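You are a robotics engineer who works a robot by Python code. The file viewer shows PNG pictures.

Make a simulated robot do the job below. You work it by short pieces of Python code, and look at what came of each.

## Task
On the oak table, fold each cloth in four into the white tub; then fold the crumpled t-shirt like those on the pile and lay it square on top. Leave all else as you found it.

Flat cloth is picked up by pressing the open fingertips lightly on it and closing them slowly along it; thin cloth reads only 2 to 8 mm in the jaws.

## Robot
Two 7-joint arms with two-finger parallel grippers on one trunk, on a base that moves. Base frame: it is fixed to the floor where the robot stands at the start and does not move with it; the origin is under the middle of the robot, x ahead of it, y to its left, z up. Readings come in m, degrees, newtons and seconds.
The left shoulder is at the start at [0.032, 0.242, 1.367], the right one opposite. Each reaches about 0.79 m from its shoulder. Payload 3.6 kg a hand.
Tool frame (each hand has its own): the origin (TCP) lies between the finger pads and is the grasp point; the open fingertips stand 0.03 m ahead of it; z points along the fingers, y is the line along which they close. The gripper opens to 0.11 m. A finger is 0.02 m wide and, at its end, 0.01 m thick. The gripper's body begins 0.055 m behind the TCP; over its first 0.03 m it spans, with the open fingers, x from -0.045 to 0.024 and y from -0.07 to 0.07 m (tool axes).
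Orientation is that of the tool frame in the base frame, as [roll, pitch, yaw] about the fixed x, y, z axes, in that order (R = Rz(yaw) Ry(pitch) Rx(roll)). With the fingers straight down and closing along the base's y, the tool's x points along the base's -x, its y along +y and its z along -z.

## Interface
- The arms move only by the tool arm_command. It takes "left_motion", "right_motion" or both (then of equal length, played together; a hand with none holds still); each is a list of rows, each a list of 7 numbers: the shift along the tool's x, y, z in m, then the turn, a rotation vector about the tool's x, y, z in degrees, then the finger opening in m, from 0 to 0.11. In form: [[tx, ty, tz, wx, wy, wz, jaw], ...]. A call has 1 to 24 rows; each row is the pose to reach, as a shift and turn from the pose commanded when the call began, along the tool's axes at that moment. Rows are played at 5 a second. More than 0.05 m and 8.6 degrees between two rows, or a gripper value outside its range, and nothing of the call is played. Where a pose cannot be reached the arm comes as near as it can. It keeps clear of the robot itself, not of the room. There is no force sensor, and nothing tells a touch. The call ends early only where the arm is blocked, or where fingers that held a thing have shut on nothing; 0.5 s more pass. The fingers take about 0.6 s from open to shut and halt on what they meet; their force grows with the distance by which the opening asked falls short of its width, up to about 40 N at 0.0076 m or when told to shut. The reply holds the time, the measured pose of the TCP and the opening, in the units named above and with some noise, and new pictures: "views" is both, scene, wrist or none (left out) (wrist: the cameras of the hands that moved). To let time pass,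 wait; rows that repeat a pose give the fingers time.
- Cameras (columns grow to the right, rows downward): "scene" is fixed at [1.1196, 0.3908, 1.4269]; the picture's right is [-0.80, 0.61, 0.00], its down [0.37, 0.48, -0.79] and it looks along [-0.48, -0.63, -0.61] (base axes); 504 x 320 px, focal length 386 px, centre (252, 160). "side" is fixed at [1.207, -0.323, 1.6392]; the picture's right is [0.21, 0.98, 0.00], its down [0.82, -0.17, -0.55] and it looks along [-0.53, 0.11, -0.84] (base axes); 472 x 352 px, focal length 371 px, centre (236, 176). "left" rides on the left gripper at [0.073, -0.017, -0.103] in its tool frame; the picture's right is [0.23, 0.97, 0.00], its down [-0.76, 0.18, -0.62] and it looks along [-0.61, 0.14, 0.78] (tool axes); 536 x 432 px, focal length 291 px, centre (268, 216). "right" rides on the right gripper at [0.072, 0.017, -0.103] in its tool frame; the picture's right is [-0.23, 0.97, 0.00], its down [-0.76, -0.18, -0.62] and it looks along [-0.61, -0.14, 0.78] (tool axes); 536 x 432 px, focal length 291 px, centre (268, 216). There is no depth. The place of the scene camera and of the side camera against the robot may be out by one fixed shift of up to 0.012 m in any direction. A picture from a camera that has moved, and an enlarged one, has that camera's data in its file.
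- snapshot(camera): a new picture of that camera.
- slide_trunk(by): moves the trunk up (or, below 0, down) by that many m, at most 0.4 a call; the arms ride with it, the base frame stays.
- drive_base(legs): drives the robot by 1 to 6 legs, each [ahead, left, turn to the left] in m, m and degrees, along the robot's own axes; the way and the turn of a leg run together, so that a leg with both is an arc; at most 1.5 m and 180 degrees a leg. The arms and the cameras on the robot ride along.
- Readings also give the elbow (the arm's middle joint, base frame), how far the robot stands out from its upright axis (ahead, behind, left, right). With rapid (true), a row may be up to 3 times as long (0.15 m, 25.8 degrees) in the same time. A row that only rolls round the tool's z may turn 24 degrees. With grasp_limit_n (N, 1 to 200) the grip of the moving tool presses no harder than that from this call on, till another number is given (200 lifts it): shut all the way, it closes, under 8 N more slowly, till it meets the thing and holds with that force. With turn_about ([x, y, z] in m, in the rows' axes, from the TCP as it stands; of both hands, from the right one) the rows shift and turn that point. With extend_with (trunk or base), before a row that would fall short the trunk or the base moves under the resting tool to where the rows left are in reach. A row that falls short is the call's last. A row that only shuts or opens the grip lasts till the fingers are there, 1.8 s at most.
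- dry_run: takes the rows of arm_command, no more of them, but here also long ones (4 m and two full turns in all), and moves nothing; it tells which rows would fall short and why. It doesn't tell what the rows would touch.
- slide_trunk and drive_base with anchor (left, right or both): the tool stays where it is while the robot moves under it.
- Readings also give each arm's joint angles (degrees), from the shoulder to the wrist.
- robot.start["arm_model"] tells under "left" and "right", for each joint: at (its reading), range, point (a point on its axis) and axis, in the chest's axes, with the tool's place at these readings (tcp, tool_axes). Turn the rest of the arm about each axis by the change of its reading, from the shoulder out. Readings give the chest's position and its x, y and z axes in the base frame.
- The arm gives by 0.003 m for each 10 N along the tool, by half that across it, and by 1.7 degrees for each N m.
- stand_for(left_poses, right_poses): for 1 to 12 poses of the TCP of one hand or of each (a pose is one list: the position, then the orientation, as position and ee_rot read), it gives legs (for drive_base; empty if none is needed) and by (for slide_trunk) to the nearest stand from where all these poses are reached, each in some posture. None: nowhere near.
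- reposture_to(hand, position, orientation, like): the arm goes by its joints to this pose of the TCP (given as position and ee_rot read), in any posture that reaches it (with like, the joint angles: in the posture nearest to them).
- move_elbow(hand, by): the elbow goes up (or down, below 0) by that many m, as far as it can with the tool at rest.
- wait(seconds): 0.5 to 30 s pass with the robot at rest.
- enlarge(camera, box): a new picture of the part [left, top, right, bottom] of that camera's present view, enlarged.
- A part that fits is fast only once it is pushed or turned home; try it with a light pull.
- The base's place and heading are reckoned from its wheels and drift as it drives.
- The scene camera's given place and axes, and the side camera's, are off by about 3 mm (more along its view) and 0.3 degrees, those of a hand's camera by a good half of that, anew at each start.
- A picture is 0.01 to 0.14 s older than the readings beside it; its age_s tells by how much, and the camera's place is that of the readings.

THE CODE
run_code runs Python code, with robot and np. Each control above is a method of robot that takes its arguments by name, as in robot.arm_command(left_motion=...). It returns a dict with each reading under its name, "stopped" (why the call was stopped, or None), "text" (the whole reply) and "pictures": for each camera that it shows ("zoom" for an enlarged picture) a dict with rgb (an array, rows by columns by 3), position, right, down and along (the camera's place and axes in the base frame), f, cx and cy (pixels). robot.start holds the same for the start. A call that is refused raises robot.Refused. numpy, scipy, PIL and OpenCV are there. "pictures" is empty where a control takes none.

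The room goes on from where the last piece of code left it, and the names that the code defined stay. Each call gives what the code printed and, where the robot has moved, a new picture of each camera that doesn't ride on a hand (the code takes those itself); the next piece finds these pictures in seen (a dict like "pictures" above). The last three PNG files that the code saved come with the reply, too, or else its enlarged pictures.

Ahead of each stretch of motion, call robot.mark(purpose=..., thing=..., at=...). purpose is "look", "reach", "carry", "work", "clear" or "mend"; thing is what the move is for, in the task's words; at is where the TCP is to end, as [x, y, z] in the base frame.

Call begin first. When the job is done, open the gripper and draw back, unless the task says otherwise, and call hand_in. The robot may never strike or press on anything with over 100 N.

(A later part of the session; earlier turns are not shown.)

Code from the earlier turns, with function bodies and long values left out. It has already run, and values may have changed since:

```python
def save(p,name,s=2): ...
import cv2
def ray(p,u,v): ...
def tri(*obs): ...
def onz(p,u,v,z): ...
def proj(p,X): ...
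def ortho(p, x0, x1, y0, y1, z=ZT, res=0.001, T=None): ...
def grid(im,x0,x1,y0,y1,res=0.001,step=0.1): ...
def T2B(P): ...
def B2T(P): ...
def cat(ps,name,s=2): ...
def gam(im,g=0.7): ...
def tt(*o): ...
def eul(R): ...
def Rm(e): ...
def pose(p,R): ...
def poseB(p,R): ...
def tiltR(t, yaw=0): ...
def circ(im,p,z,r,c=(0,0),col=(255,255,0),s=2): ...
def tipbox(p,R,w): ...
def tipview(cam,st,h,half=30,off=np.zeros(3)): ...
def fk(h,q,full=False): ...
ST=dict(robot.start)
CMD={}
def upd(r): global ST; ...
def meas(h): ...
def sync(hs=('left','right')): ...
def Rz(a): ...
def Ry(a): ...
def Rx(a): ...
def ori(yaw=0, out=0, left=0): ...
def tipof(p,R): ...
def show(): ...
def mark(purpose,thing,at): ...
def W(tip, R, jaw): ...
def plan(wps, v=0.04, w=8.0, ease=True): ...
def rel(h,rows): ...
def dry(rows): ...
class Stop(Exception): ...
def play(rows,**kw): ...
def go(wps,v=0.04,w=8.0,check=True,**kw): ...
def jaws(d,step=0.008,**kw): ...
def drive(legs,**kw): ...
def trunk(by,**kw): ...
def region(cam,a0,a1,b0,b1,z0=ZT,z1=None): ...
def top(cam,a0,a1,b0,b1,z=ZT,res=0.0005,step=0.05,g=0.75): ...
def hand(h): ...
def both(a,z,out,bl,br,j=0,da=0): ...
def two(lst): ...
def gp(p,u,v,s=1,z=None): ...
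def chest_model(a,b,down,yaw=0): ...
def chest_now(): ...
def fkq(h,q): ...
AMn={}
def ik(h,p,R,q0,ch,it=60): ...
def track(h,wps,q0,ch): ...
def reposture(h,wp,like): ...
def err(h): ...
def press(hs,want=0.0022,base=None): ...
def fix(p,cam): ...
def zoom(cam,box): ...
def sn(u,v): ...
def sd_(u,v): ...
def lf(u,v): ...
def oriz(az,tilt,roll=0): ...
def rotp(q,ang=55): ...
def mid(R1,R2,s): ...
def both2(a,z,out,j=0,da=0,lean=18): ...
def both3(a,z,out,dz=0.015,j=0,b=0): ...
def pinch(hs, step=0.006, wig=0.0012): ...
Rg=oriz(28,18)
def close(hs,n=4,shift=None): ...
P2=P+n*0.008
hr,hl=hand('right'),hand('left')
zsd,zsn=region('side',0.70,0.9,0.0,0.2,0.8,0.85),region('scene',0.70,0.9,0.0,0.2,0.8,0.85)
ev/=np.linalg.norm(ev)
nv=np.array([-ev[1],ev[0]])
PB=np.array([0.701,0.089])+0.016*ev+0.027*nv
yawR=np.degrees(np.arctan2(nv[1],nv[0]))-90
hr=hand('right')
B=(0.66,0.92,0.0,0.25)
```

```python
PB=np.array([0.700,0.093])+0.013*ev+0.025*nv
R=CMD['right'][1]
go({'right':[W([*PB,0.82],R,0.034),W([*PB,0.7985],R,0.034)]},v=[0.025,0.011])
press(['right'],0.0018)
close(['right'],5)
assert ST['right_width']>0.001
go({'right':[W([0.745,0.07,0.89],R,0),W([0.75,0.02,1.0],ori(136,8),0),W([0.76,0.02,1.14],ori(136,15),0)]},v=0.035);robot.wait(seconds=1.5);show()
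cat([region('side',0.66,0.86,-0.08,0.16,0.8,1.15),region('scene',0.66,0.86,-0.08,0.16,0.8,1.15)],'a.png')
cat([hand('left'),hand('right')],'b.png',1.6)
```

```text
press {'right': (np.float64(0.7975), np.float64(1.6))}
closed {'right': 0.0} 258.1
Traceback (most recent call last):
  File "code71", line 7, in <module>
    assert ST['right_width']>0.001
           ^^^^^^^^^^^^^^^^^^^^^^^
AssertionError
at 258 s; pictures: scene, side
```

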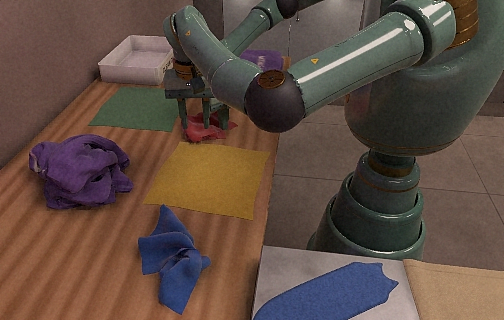

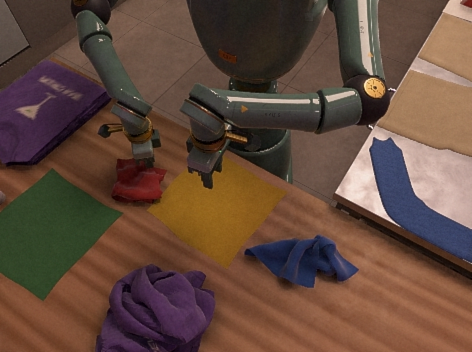

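```python
show()
cat([zoom('right',[130,40,410,265]),region('side',0.68,0.82,0.03,0.2,0.8,0.83)],'b.png',1.7)
```

```text
left tip [0.7497 0.3307 0.9504] err mm [-0.3  0.6  0.4] z [ 0.  0. -1.] w 0.037 q [  74.   38.  -71.   95.  113. -119.   14.] elb [0.56 0.55 1.15]
right tip [0.7273 0.1025 0.7995] err mm [0.6 0.5 2. ] z [-0.  0. -1.] w 0.0 q [ 71.  10. -94.  72.  95. -89. -46.] elb [ 0.58 -0.13  1.1 ]
base [0.2457 0.1416] -0.7999999999999972 chest [0.2847 0.1406 1.239 ] pitch 6.0 trunk [-0.353, 0.411] t 258.1
at 258 s; pictures: b.png
```

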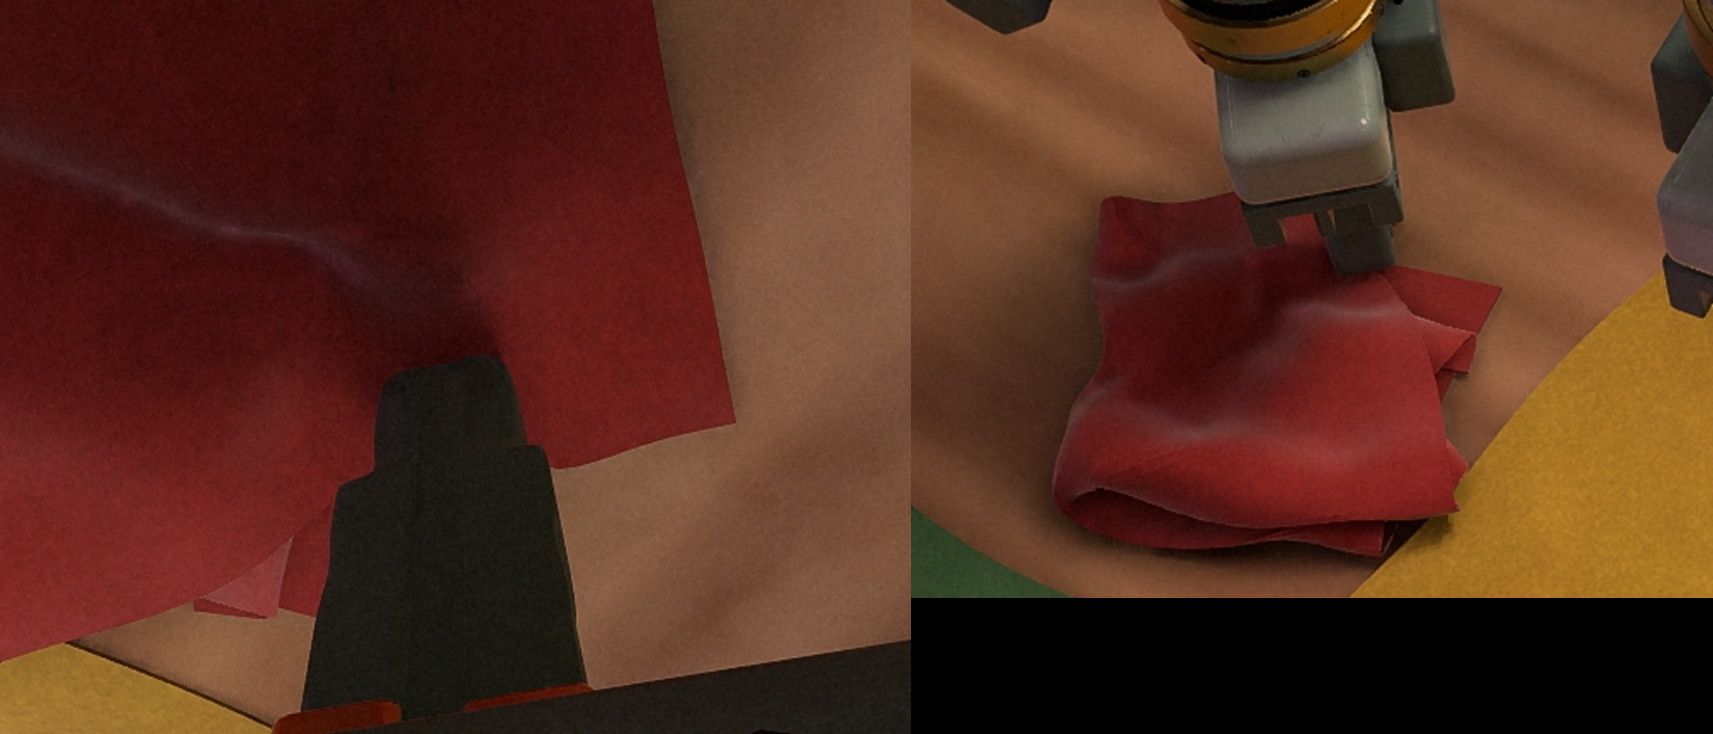

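```python
R=CMD['right'][1]
go({'right':[W([0.735,0.106,0.815],R,0.0),W([0.752,0.112,0.815],R,0.0),W([0.752,0.112,0.7995],R,0.0)]},v=[0.016,0.02,0.008])
press(['right'],0.0015)
z=tipof(*CMD['right'])[2]
go({'right':[W([0.68,0.05,z],ori(125),0),W([0.60,-0.02,z],ori(110),0)]},v=0.016);show()
hr=hand('right')
B=(0.50,0.78,-0.15,0.15)
cat([cv2.resize(hr['rgb'],None,fx=1.4,fy=1.4),top(hr,*B,z=0.801,res=0.0005),top('side',*B,z=0.801,res=0.0005)],'a.png',1)
```

```text
press {'right': (np.float64(0.7995), np.float64(0.9))}
left tip [0.7498 0.3308 0.9503] err mm [-0.3  0.7  0.3] z [ 0.  0. -1.] w 0.037 q [  74.   38.  -71.   95.  113. -119.   14.] elb [0.56 0.55 1.15]
right tip [ 0.6005 -0.0193  0.8013] err mm [0.3 0.6 1.8] z [ 0.  0. -1.] w 0.0 q [ 68.  40. -99. 114.  84. -89.  -5.] elb [ 0.52 -0.28  1.11]
base [0.2458 0.1416] -0.7999999999999972 chest [0.2848 0.1407 1.239 ] pitch 6.0 trunk [-0.353, 0.411] t 262.6
at 263 s; pictures: scene, side, a.png
```

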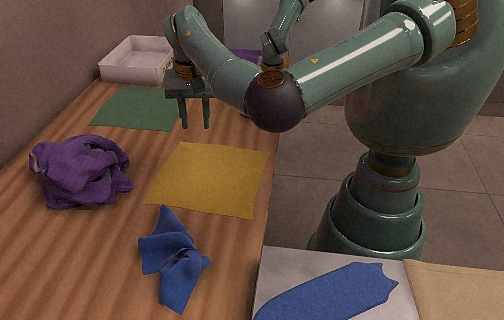

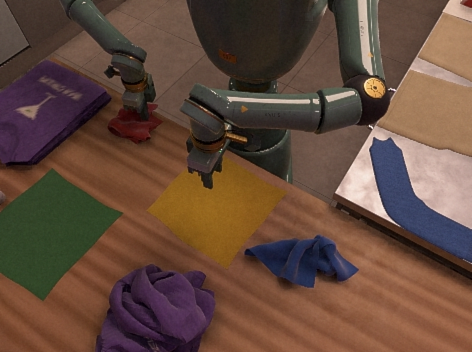

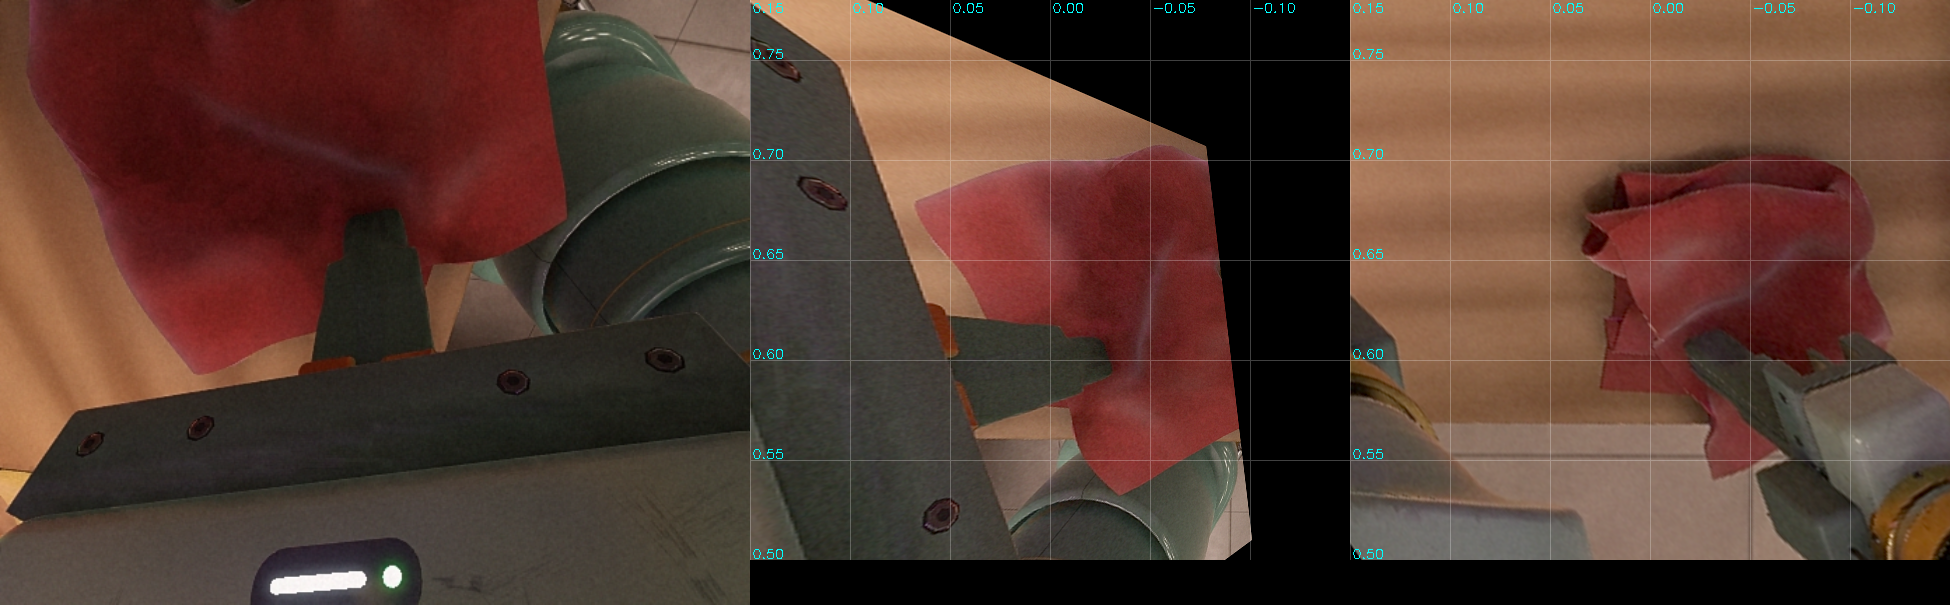

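```python
Rg=oriz(22,62,90);C=np.array([0.5545,-0.034,0.800])
d=Rg[:,2].copy();dh=np.array([d[0],d[1],0]);dh/=np.linalg.norm(dh)
wp={'right':[W([0.595,-0.02,0.83],ori(105,5),0.01),W([0.54,-0.04,0.845],oriz(22,40,90),0.034),W(C-0.045*dh+[0,0,0.004],Rg,0.034)]}
print(dry(plan({'right':wp['right']+[W(C,Rg,0.034)]},0.025)))
go(wp,v=0.025);show()
hr=hand('right')
cat([hr,region('side',0.48,0.65,-0.12,0.06,0.78,0.85)],'a.png',1.7)
```

```text
every row is in reach
left tip [0.75   0.3306 0.9503] err mm [-0.   0.5  0.3] z [ 0.  0. -1.] w 0.037 q [  74.   38.  -71.   95.  113. -119.   14.] elb [0.56 0.55 1.15]
right tip [ 0.5125 -0.0508  0.8039] err mm [-0.3 -0.  -0.2] z [ 0.82  0.33 -0.47] w 0.034 q [  31.   60. -113.  124.  -44.  -77.   42.] elb [ 0.36 -0.36  1.07]
base [0.2458 0.1416] -0.7999999999999972 chest [0.2851 0.1404 1.2387] pitch 6.0 trunk [-0.353, 0.411] t 265.2
at 265 s; pictures: scene, side, a.png
```

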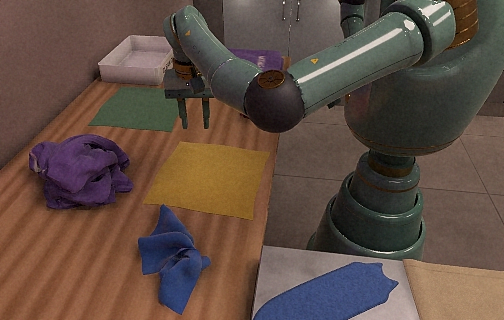

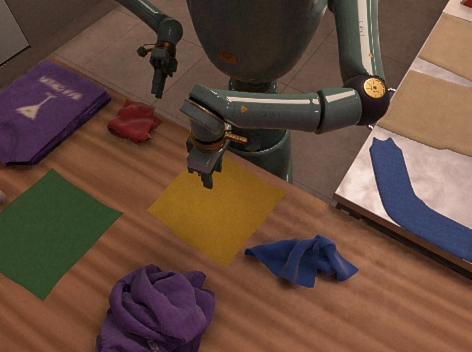

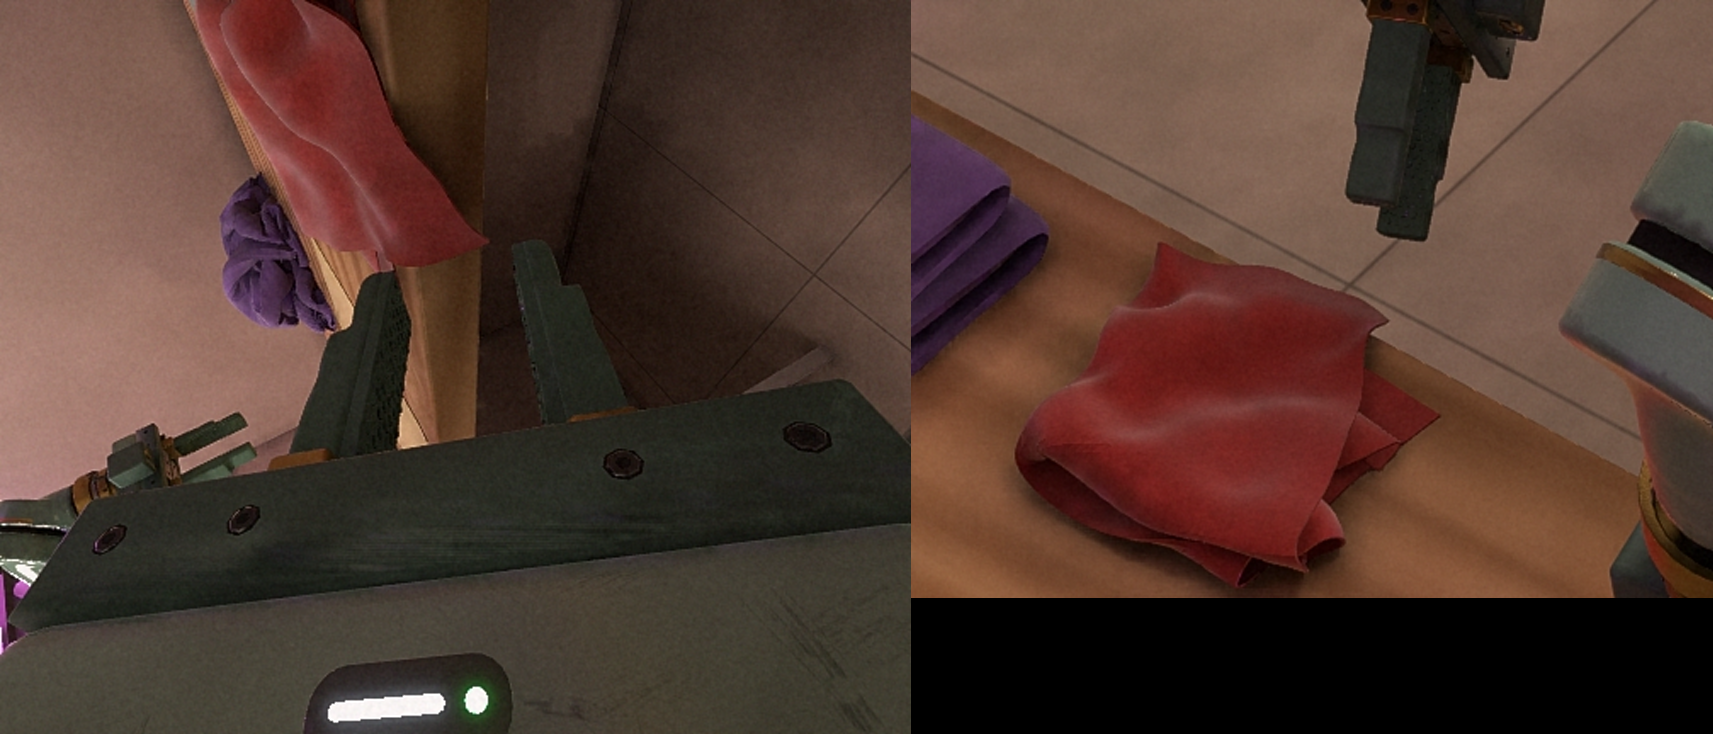

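```python
print(gp(hr,405,345,1.7,0.7995),gp(hr,372,75,1.7,0.7995),tt((hr,490/1.7,241/1.7),(region('side',0.48,0.65,-0.12,0.06,0.78,0.85),(1389-911)/1.7,321/1.7)))
C=np.array([0.553,-0.036,0.797])
go({'right':[W(C,Rg,0.03)]},v=0.015);print(err('right'))
close(['right'],3)
assert ST['right_width']>0.0005
go({'right':[W([0.575,-0.03,0.86],oriz(22,50,90),0),W([0.66,0.0,1.0],oriz(10,30,90),0),W([0.76,0.04,1.18],oriz(0,20,90),0)]},v=0.035);robot.wait(seconds=1.5);show()
cat([region('side',0.66,0.86,-0.08,0.16,0.8,1.15),region('scene',0.66,0.86,-0.08,0.16,0.8,1.15)],'a.png')
cat([hand('left'),hand('right')],'b.png',1.6)
```

```text
[0.5917 0.0825 0.7995] [ 0.5669 -0.0886  0.7995] (array([ 0.5394, -0.0394,  0.7768]), array([0.0048, 0.0048]))
[-0.0004  0.0005 -0.0001]
closed {'right': 0.0033} 272.7
right hand would fall short: row 5, 6, 7, 8, 9, 10, 11, 12, 13 (row 5: joint 4 at its end (1 is at the shoulder); short by 0.019 m and 2.0 degrees; another posture of the arm reaches the last pose; with extend_with the robot looks for a place from which the rows are in reach)
Traceback (most recent call last):
  File "code75", line 7, in <module>
    go({'right':[W([0.575,-0.03,0.86],oriz(22,50,90),0),W([0.66,0.0,1.0],oriz(10,30,90),0),W([0.76,0.04,1.18],oriz(0,20,90),0)]},v=0.035);robot.wait(seconds=1.5);show()
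    ~~^^^^^^^^^^^^^^^^^^^^^^^^^^^^^^^^^^^^^^^^^^^^^^^^^^^^^^^^^^^^^^^^^^^^^^^^^^^^^^^^^^^^^^^^^^^^^^^^^^^^^^^^^^^^^^^^^^^^^^^^^^^^^^^^^^^
  File "code9", line 73, in go
    if 'every row is in reach' not in t: print(t);raise Stop('dry run')
                                                  ^^^^^^^^^^^^^^^^^^^^^
Stop: dry run
at 273 s; pictures: scene, side, 453_zoom.png
```

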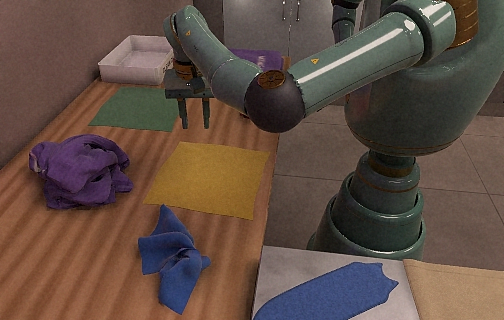

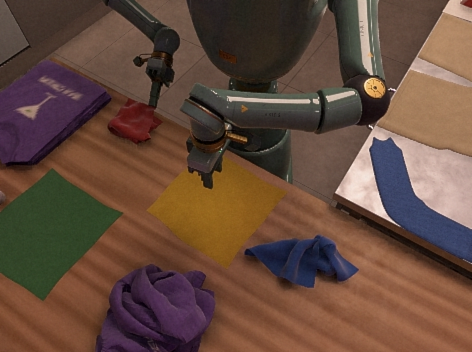

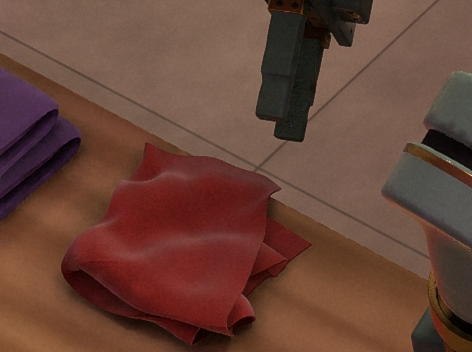

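```python
show()
```

```text
left tip [0.7495 0.3307 0.9505] err mm [-0.6  0.6  0.5] z [ 0.  0. -1.] w 0.037 q [  74.   38.  -71.   95.  113. -119.   14.] elb [0.56 0.55 1.15]
right tip [ 0.5521 -0.0343  0.7999] err mm [-1.1  1.7  2.6] z [ 0.82  0.33 -0.46] w 0.0033 q [  36.   56. -111.  122.  -38.  -74.   40.] elb [ 0.38 -0.35  1.06]
base [0.2457 0.1416] -0.7999999999999972 chest [0.2847 0.1403 1.2386] pitch 6.0 trunk [-0.353, 0.411] t 272.7
at 273 s; pictures: none, as the robot has not moved
```

```python
a=top('side',0.5,1.3,-0.5,0.8,res=0.0015)
```

```text
at 273 s; pictures: 459_zoom.png
```

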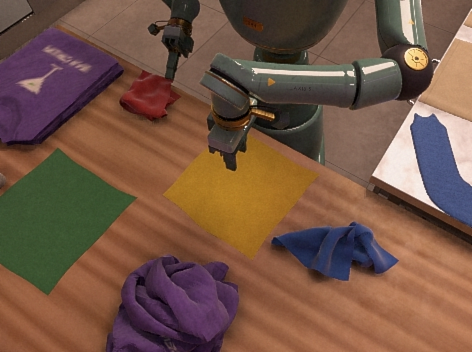

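```python
z1=region('side',0.5,0.78,-0.18,0.1,0.8,0.85);z2=region('scene',0.5,0.78,-0.18,0.1,0.8,0.85)
cat([gam(z1['rgb'],0.7),gam(z2['rgb'],0.7)],'a.png',1.6)
hr=hand('right');hl=hand('left')
cat([gam(hr['rgb'],0.7),gam(hl['rgb'],0.7)],'b.png',1.5)
cat([robot.snapshot(camera='scene')['pictures']['scene'],robot.snapshot(camera='side')['pictures']['side']],'c.png',1.7)
```

```text
at 273 s; pictures: a.png, b.png, c.png
```

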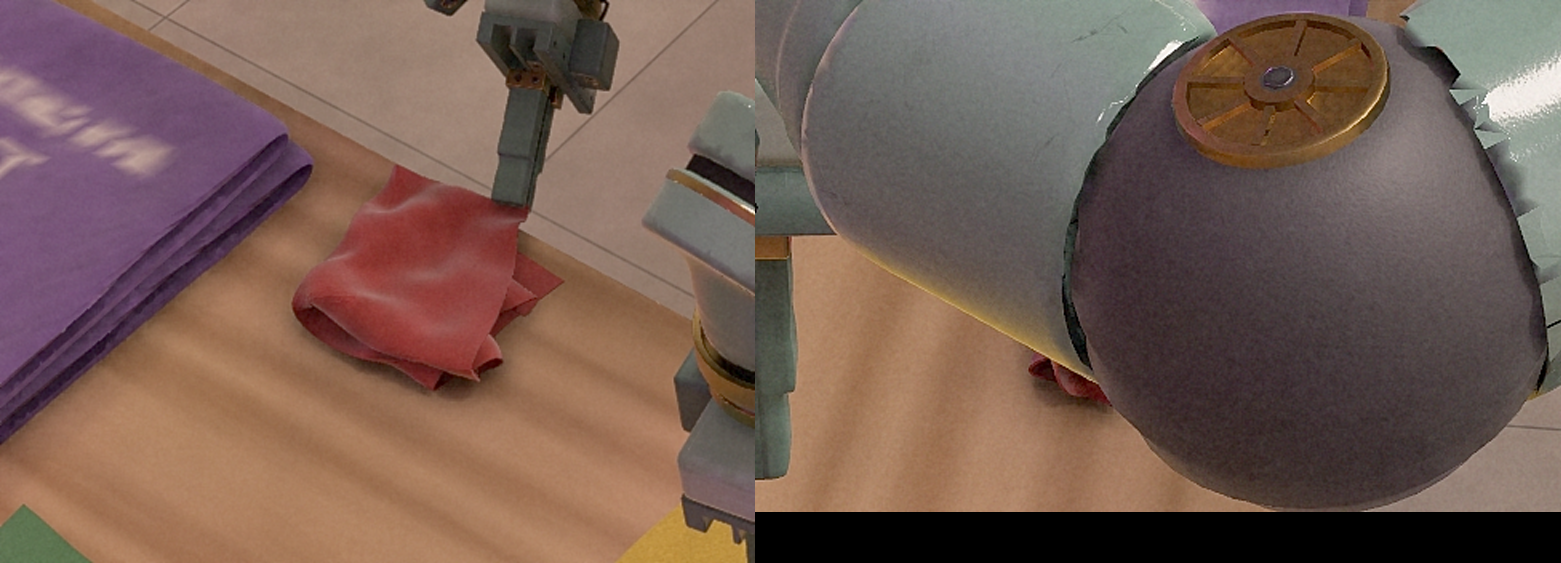

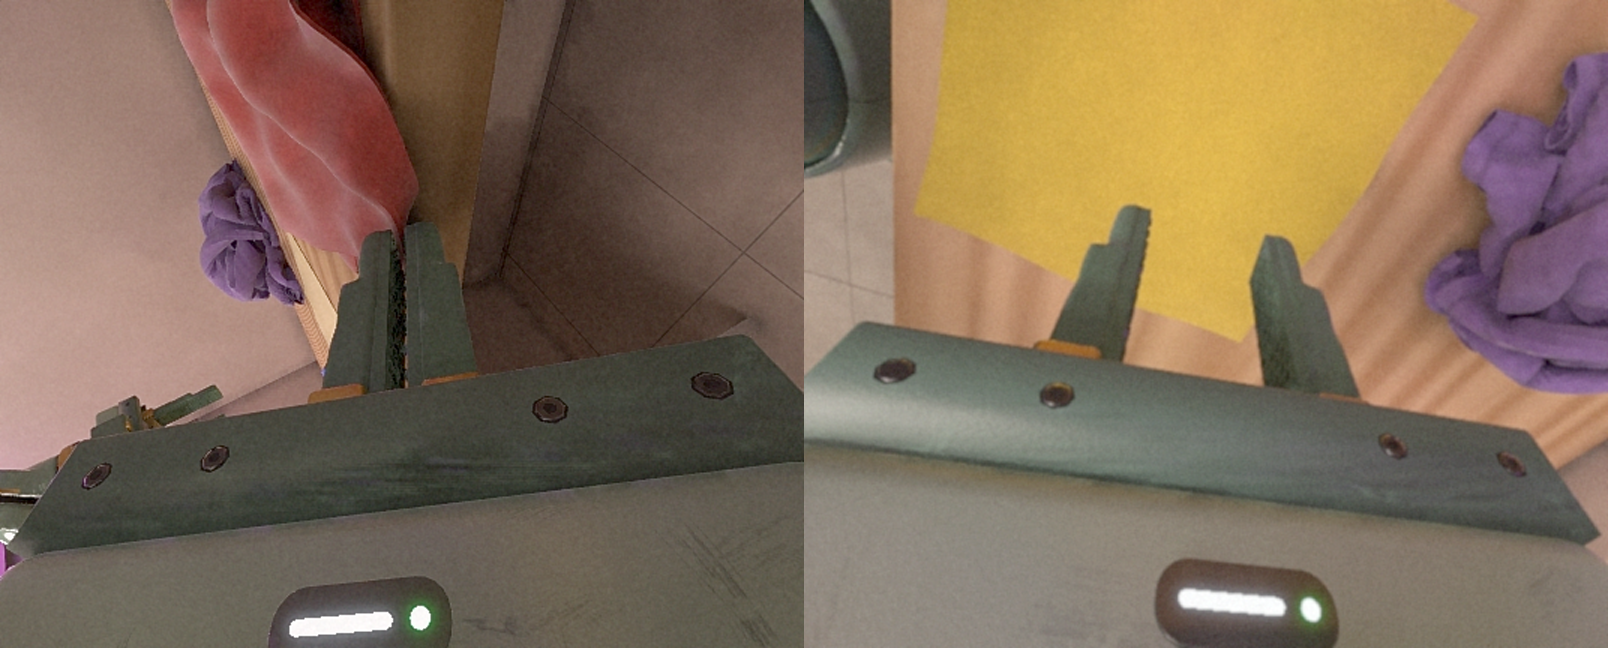

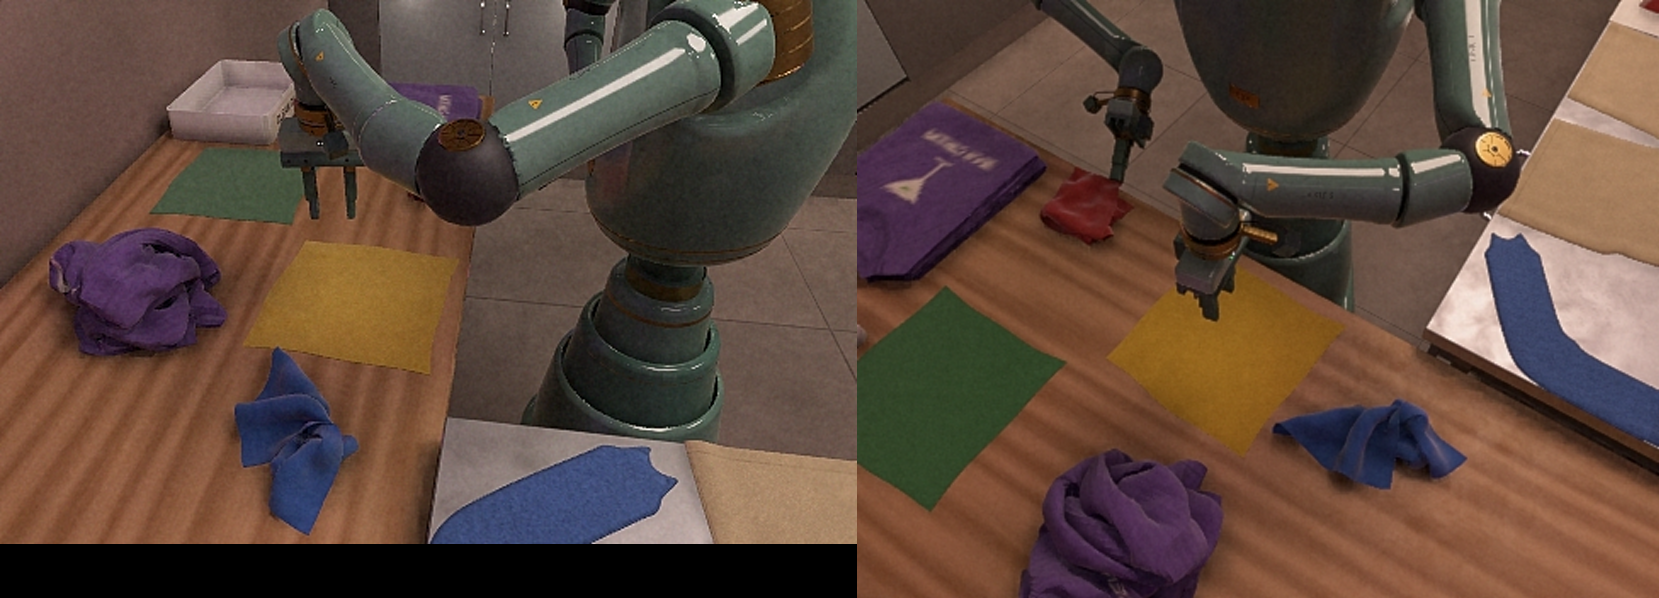

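```python
print(AMn['right']['lim'].T);print(AMn['left']['lim'].T)
ch=chest_now();qr=np.array(ST['right_joint angles']);ql=np.array(ST['left_joint angles'])
print('roll down')
track('right',[W((0.60,-0.03,0.85),oriz(22,45,90),0),W((0.68,-0.02,0.95),oriz(10,25,70),0),W((0.74,0.0,1.05),oriz(0,25,20),0),W((0.77,0.02,1.12),oriz(0,25,-30),0),W((0.78,0.04,1.18),oriz(0,25,-90),0),W((0.72,-0.09,1.05),oriz(0,28,-90),0),W((0.86,-0.09,0.84),oriz(0,20,-90),0),W((0.70,-0.09,0.82),oriz(0,45,-90),0)],qr,ch)
print('roll up')
track('right',[W((0.60,-0.03,0.85),oriz(22,45,90),0),W((0.68,-0.02,0.95),oriz(10,25,110),0),W((0.74,0.0,1.05),oriz(0,25,160),0),W((0.77,0.02,1.12),oriz(0,25,210),0),W((0.78,0.04,1.18),oriz(0,25,270),0),W((0.72,-0.09,1.05),oriz(0,28,-90),0),W((0.86,-0.09,0.84),oriz(0,20,-90),0),W((0.70,-0.09,0.82),oriz(0,45,-90),0)],qr,ch)
```

```text
[[ -66.  -23. -147.    2. -164. -164. -172.]
 [ 170.  147.  147.  144.  164.  164.  172.]]
[[ -66.  -23. -147.    2. -164. -164. -172.]
 [ 170.  147.  147.  144.  164.  164.  172.]]
roll down
   [ 0.6  -0.03  0.85] [  54.   59. -106.  136.    9.  -72.   14.] err 0.000 elb [ 0.43 -0.36  1.11]
   [ 0.68 -0.02  0.95] [ 76.  47. -86. 130.  79. -98.  33.] err 0.000 elb [ 0.51 -0.32  1.16]
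   [0.74 0.   1.05] [  91.   38.  -82.  117.  100. -111.   93.] err 0.000 elb [ 0.56 -0.27  1.22]
   [0.77 0.02 1.12] [ 103.   32.  -83.  107.  111. -111.  139.] err 0.000 elb [ 0.57 -0.25  1.27]
   [0.78 0.04 1.18] [ 148.   15. -133.   98.  134.  -64.  171.] err 0.000 elb [ 0.5  -0.17  1.47]
   [ 0.72 -0.09  1.05] [ 145.   41. -147.  122.  100.  -51.  172.] err 0.035 elb [ 0.48 -0.3   1.41]
   [ 0.86 -0.09  0.84] [ 101.   20. -142.   72.  103.  -36.  155.] err 0.000 elb [ 0.6  -0.2   1.24]
   [ 0.7  -0.09  0.82] [ 13.  43. -45. 118.  18. -74. 170.] err 0.000 elb [ 0.35 -0.3   1.  ]
roll up
   [ 0.6  -0.03  0.85] [  54.   59. -106.  136.    9.  -72.   14.] err 0.000 elb [ 0.43 -0.36  1.11]
   [ 0.68 -0.02  0.95] [ 86.  47. -97. 130.  78. -91.  -6.] err 0.000 elb [ 0.52 -0.32  1.19]
   [0.74 0.   1.05] [ 101.   38.  -94.  117.  100. -100.  -49.] err 0.000 elb [ 0.56 -0.28  1.26]
   [0.77 0.02 1.12] [ 106.   32.  -87.  107.  111. -108. -102.] err 0.000 elb [ 0.57 -0.25  1.29]
   [0.78 0.04 1.18] [ 107.   26.  -78.   98.  119. -120. -160.] err 0.000 elb [ 0.58 -0.22  1.3 ]
   [ 0.72 -0.09  1.05] [  84.   56.  -75.  128.   96. -107. -168.] err 0.000 elb [ 0.49 -0.35  1.2 ]
   [ 0.86 -0.09  0.84] [ 104.   20. -147.   83.   74.  -34. -172.] err 0.044 elb [ 0.6  -0.2   1.25]
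   [ 0.7  -0.09  0.82] [  89.   40. -140.  118.   21.  -77. -123.] err 0.000 elb [ 0.54 -0.29  1.18]
at 273 s; pictures: none, as the robot has not moved
```

```python
wp=[W((0.585,-0.03,0.835),oriz(22,50,90),0),W((0.68,-0.01,0.94),ori(95,25,18),0),W((0.76,0.02,1.07),ori(90,20,25),0),W((0.78,0.04,1.185),ori(90,20,30),0)]
track('right',wp,qr,ch)
mark('mend','red cloth: lift by its corner to open it out',(0.78,0.04,1.2))
go({'right':wp},v=0.035);show()
z1=region('side',0.68,0.9,-0.15,0.2,0.8,1.2);z2=region('scene',0.68,0.9,-0.15,0.2,0.8,1.2)
cat([gam(z1['rgb'],0.7),gam(z2['rgb'],0.7)],'a.png',1.6)
hr=hand('right');hl=hand('left')
cat([gam(hr['rgb'],0.7),gam(hl['rgb'],0.7)],'b.png',1.5)
```

```text
[ 0.585 -0.03   0.835] [  48.   59. -107.  134.   -6.  -71.   20.] err 0.000 elb [ 0.41 -0.36  1.09]
   [ 0.68 -0.01  0.94] [ 78.  54. -93. 130.  68. -73.  12.] err 0.000 elb [ 0.49 -0.34  1.17]
   [0.76 0.02 1.07] [ 95.  47. -85. 111. 104. -75.   1.] err 0.000 elb [ 0.53 -0.31  1.24]
   [0.78  0.04  1.185] [106.  42. -80. 101. 120. -82.  -0.] err 0.000 elb [ 0.54 -0.29  1.29]
left tip [0.75   0.3306 0.9502] err mm [-0.   0.5  0.2] z [ 0.  0. -1.] w 0.037 q [  74.   38.  -71.   95.  113. -119.   14.] elb [0.56 0.55 1.15]
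right tip [0.779  0.0411 1.1856] err mm [-1.   1.1  0.6] z [ 0.34  0.47 -0.81] w 0.0023 q [105.  41. -79. 102. 120. -83.   1.] elb [ 0.55 -0.29  1.28]
base [0.2457 0.1416] -0.7999999999999972 chest [0.2853 0.1402 1.239 ] pitch 6.0 trunk [-0.353, 0.411] t 276.4
at 277 s; pictures: scene, side, a.png, b.png
```

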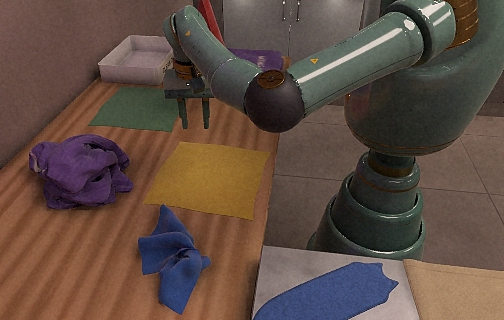

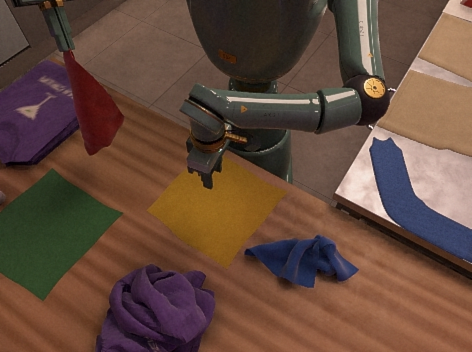

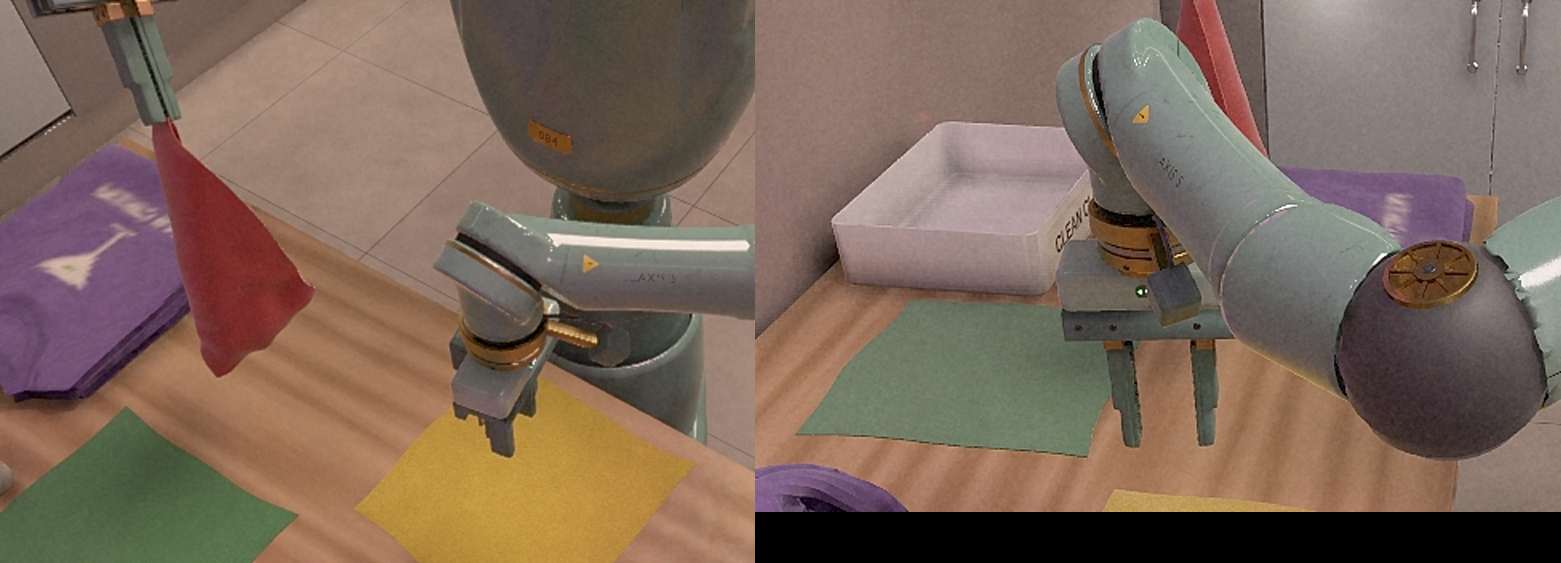

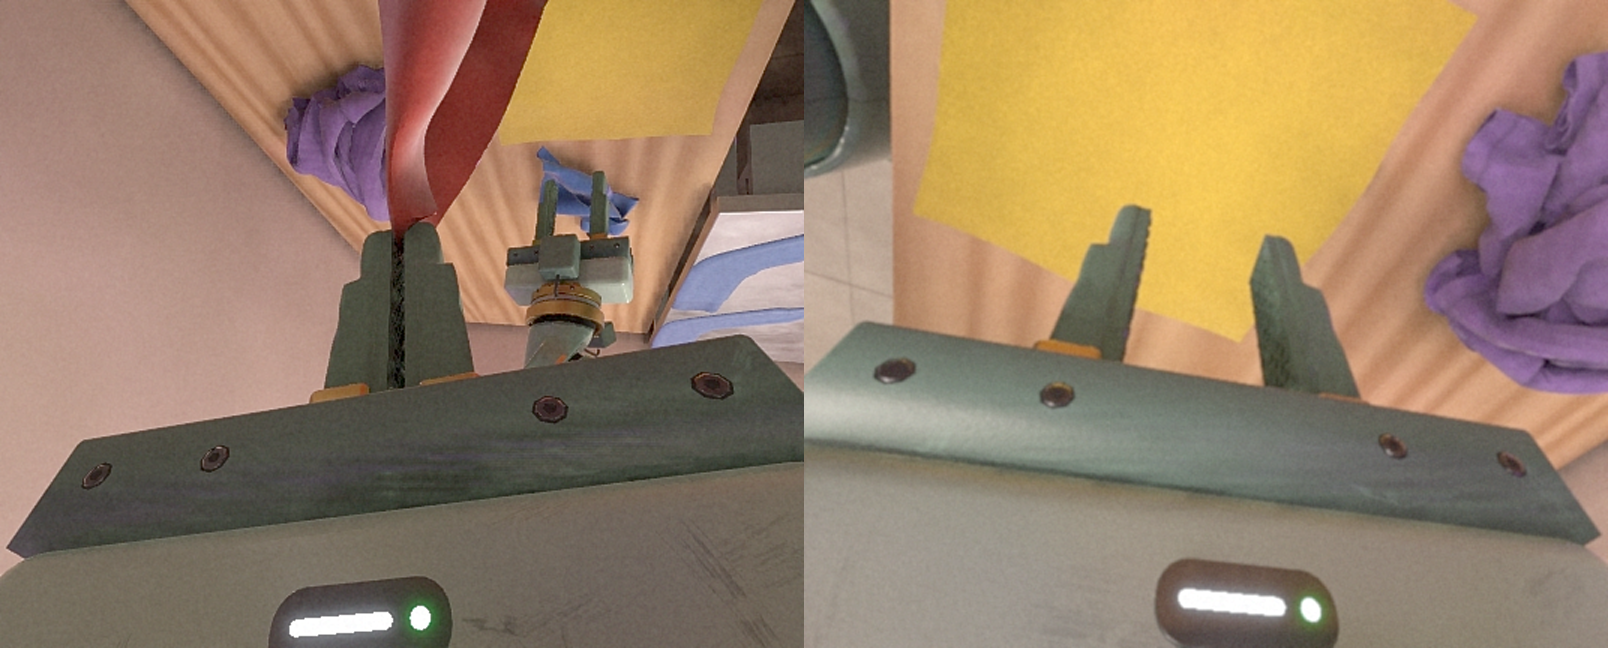

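```python
wp=[W((0.745,0.235,0.985),ori(-90,10,-40),0.04)]
track('left',wp,ql,ch)
mark('reach','red cloth: hanging side corner',(0.73,0.11,0.96))
go({'left':wp},v=0.035);show()
z1=region('side',0.68,0.85,-0.08,0.2,0.8,1.2);z2=region('scene',0.68,0.85,-0.08,0.2,0.8,1.2)
cat([gam(z1['rgb'],0.7),gam(z2['rgb'],0.7)],'a.png',1.6)
hr=hand('right');hl=hand('left')
cat([gam(hl['rgb'],0.7)],'b.png',2)
```

```text
[0.745 0.235 0.985] [ 52.  41. -47. 106. 103. -83. -14.] err 0.000 elb [0.5  0.57 1.08]
left tip [0.7447 0.236  0.9854] err mm [-0.4  0.9  0.5] z [ 0.18 -0.63 -0.76] w 0.0399 q [ 52.  41. -46. 106. 102. -83. -14.] elb [0.5  0.57 1.08]
right tip [0.779  0.0411 1.1852] err mm [-1.   1.   0.2] z [ 0.34  0.47 -0.81] w 0.0023 q [105.  42. -79. 102. 120. -83.   1.] elb [ 0.55 -0.29  1.28]
base [0.2458 0.1416] -0.7999999999999972 chest [0.2848 0.1402 1.24  ] pitch 6.0 trunk [-0.353, 0.411] t 279.1
at 280 s; pictures: scene, side, a.png, b.png
```

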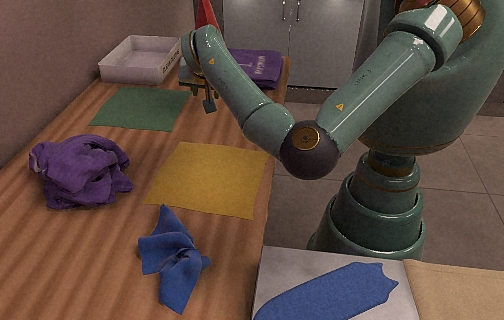

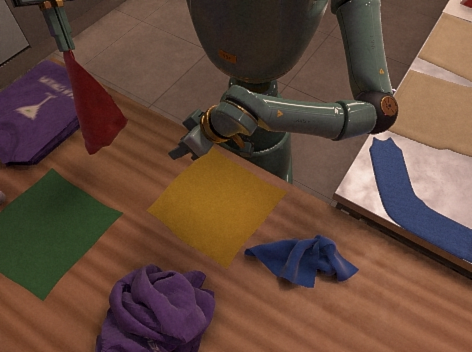

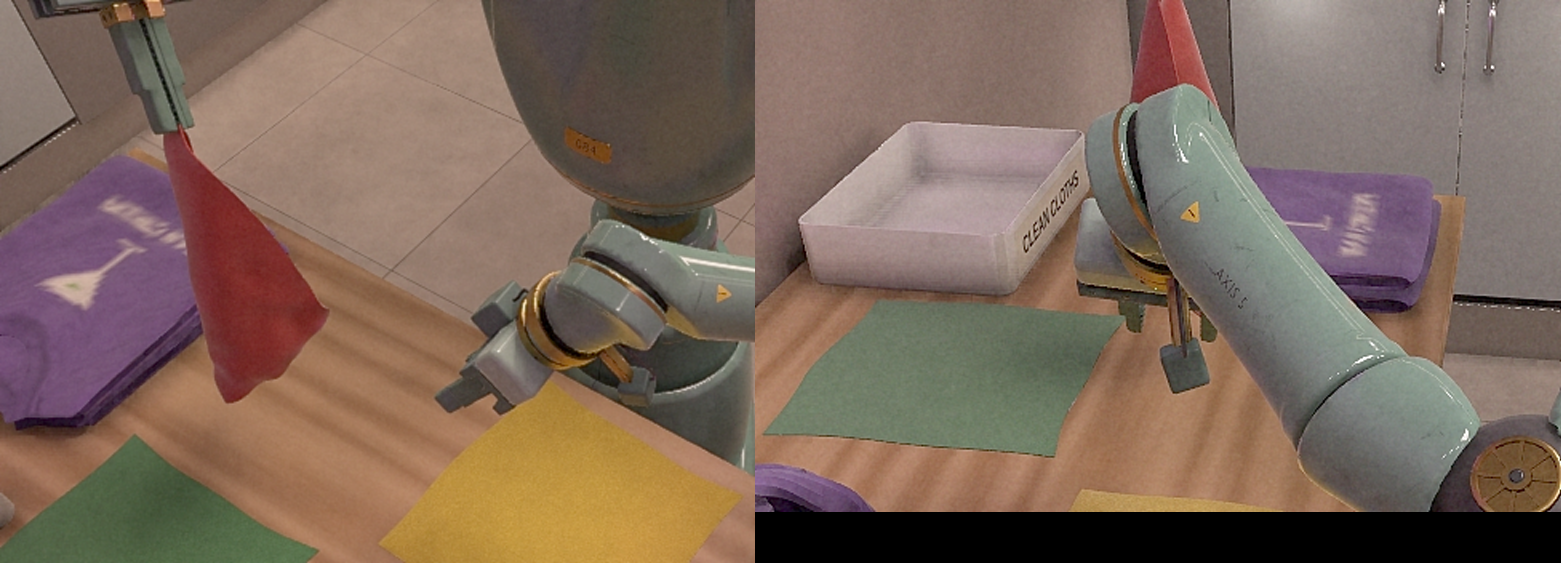

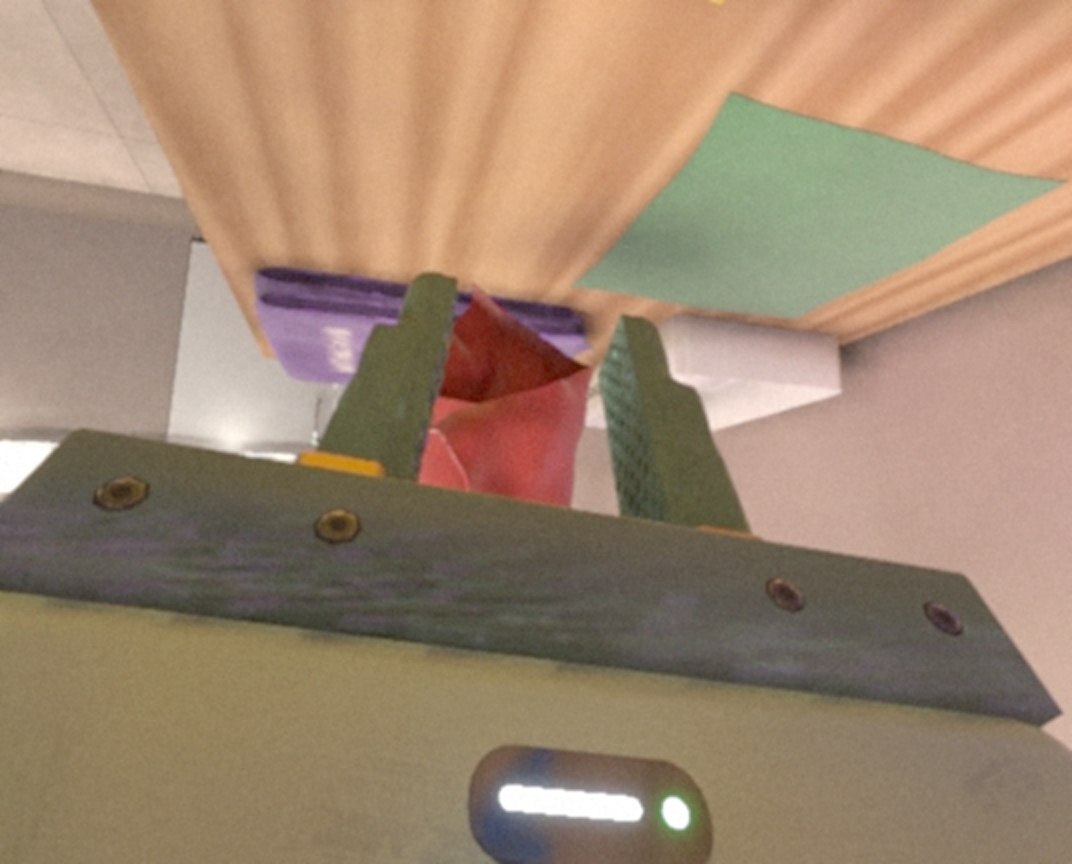

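```python
zl=robot.enlarge(camera='left',box=[190,120,340,270])['pictures']['zoom']
zs=zoom('side',[55,75,150,165])
print(zl['rgb'].shape,zs['rgb'].shape)
cat([gam(zl['rgb'],0.7),gam(zs['rgb'],0.55)],'a.png',1.8)
cat([gam(hr['rgb'],0.7)],'b.png',2)
```

```text
(432, 536, 3) (352, 472, 3)
at 282 s; pictures: a.png, b.png
```

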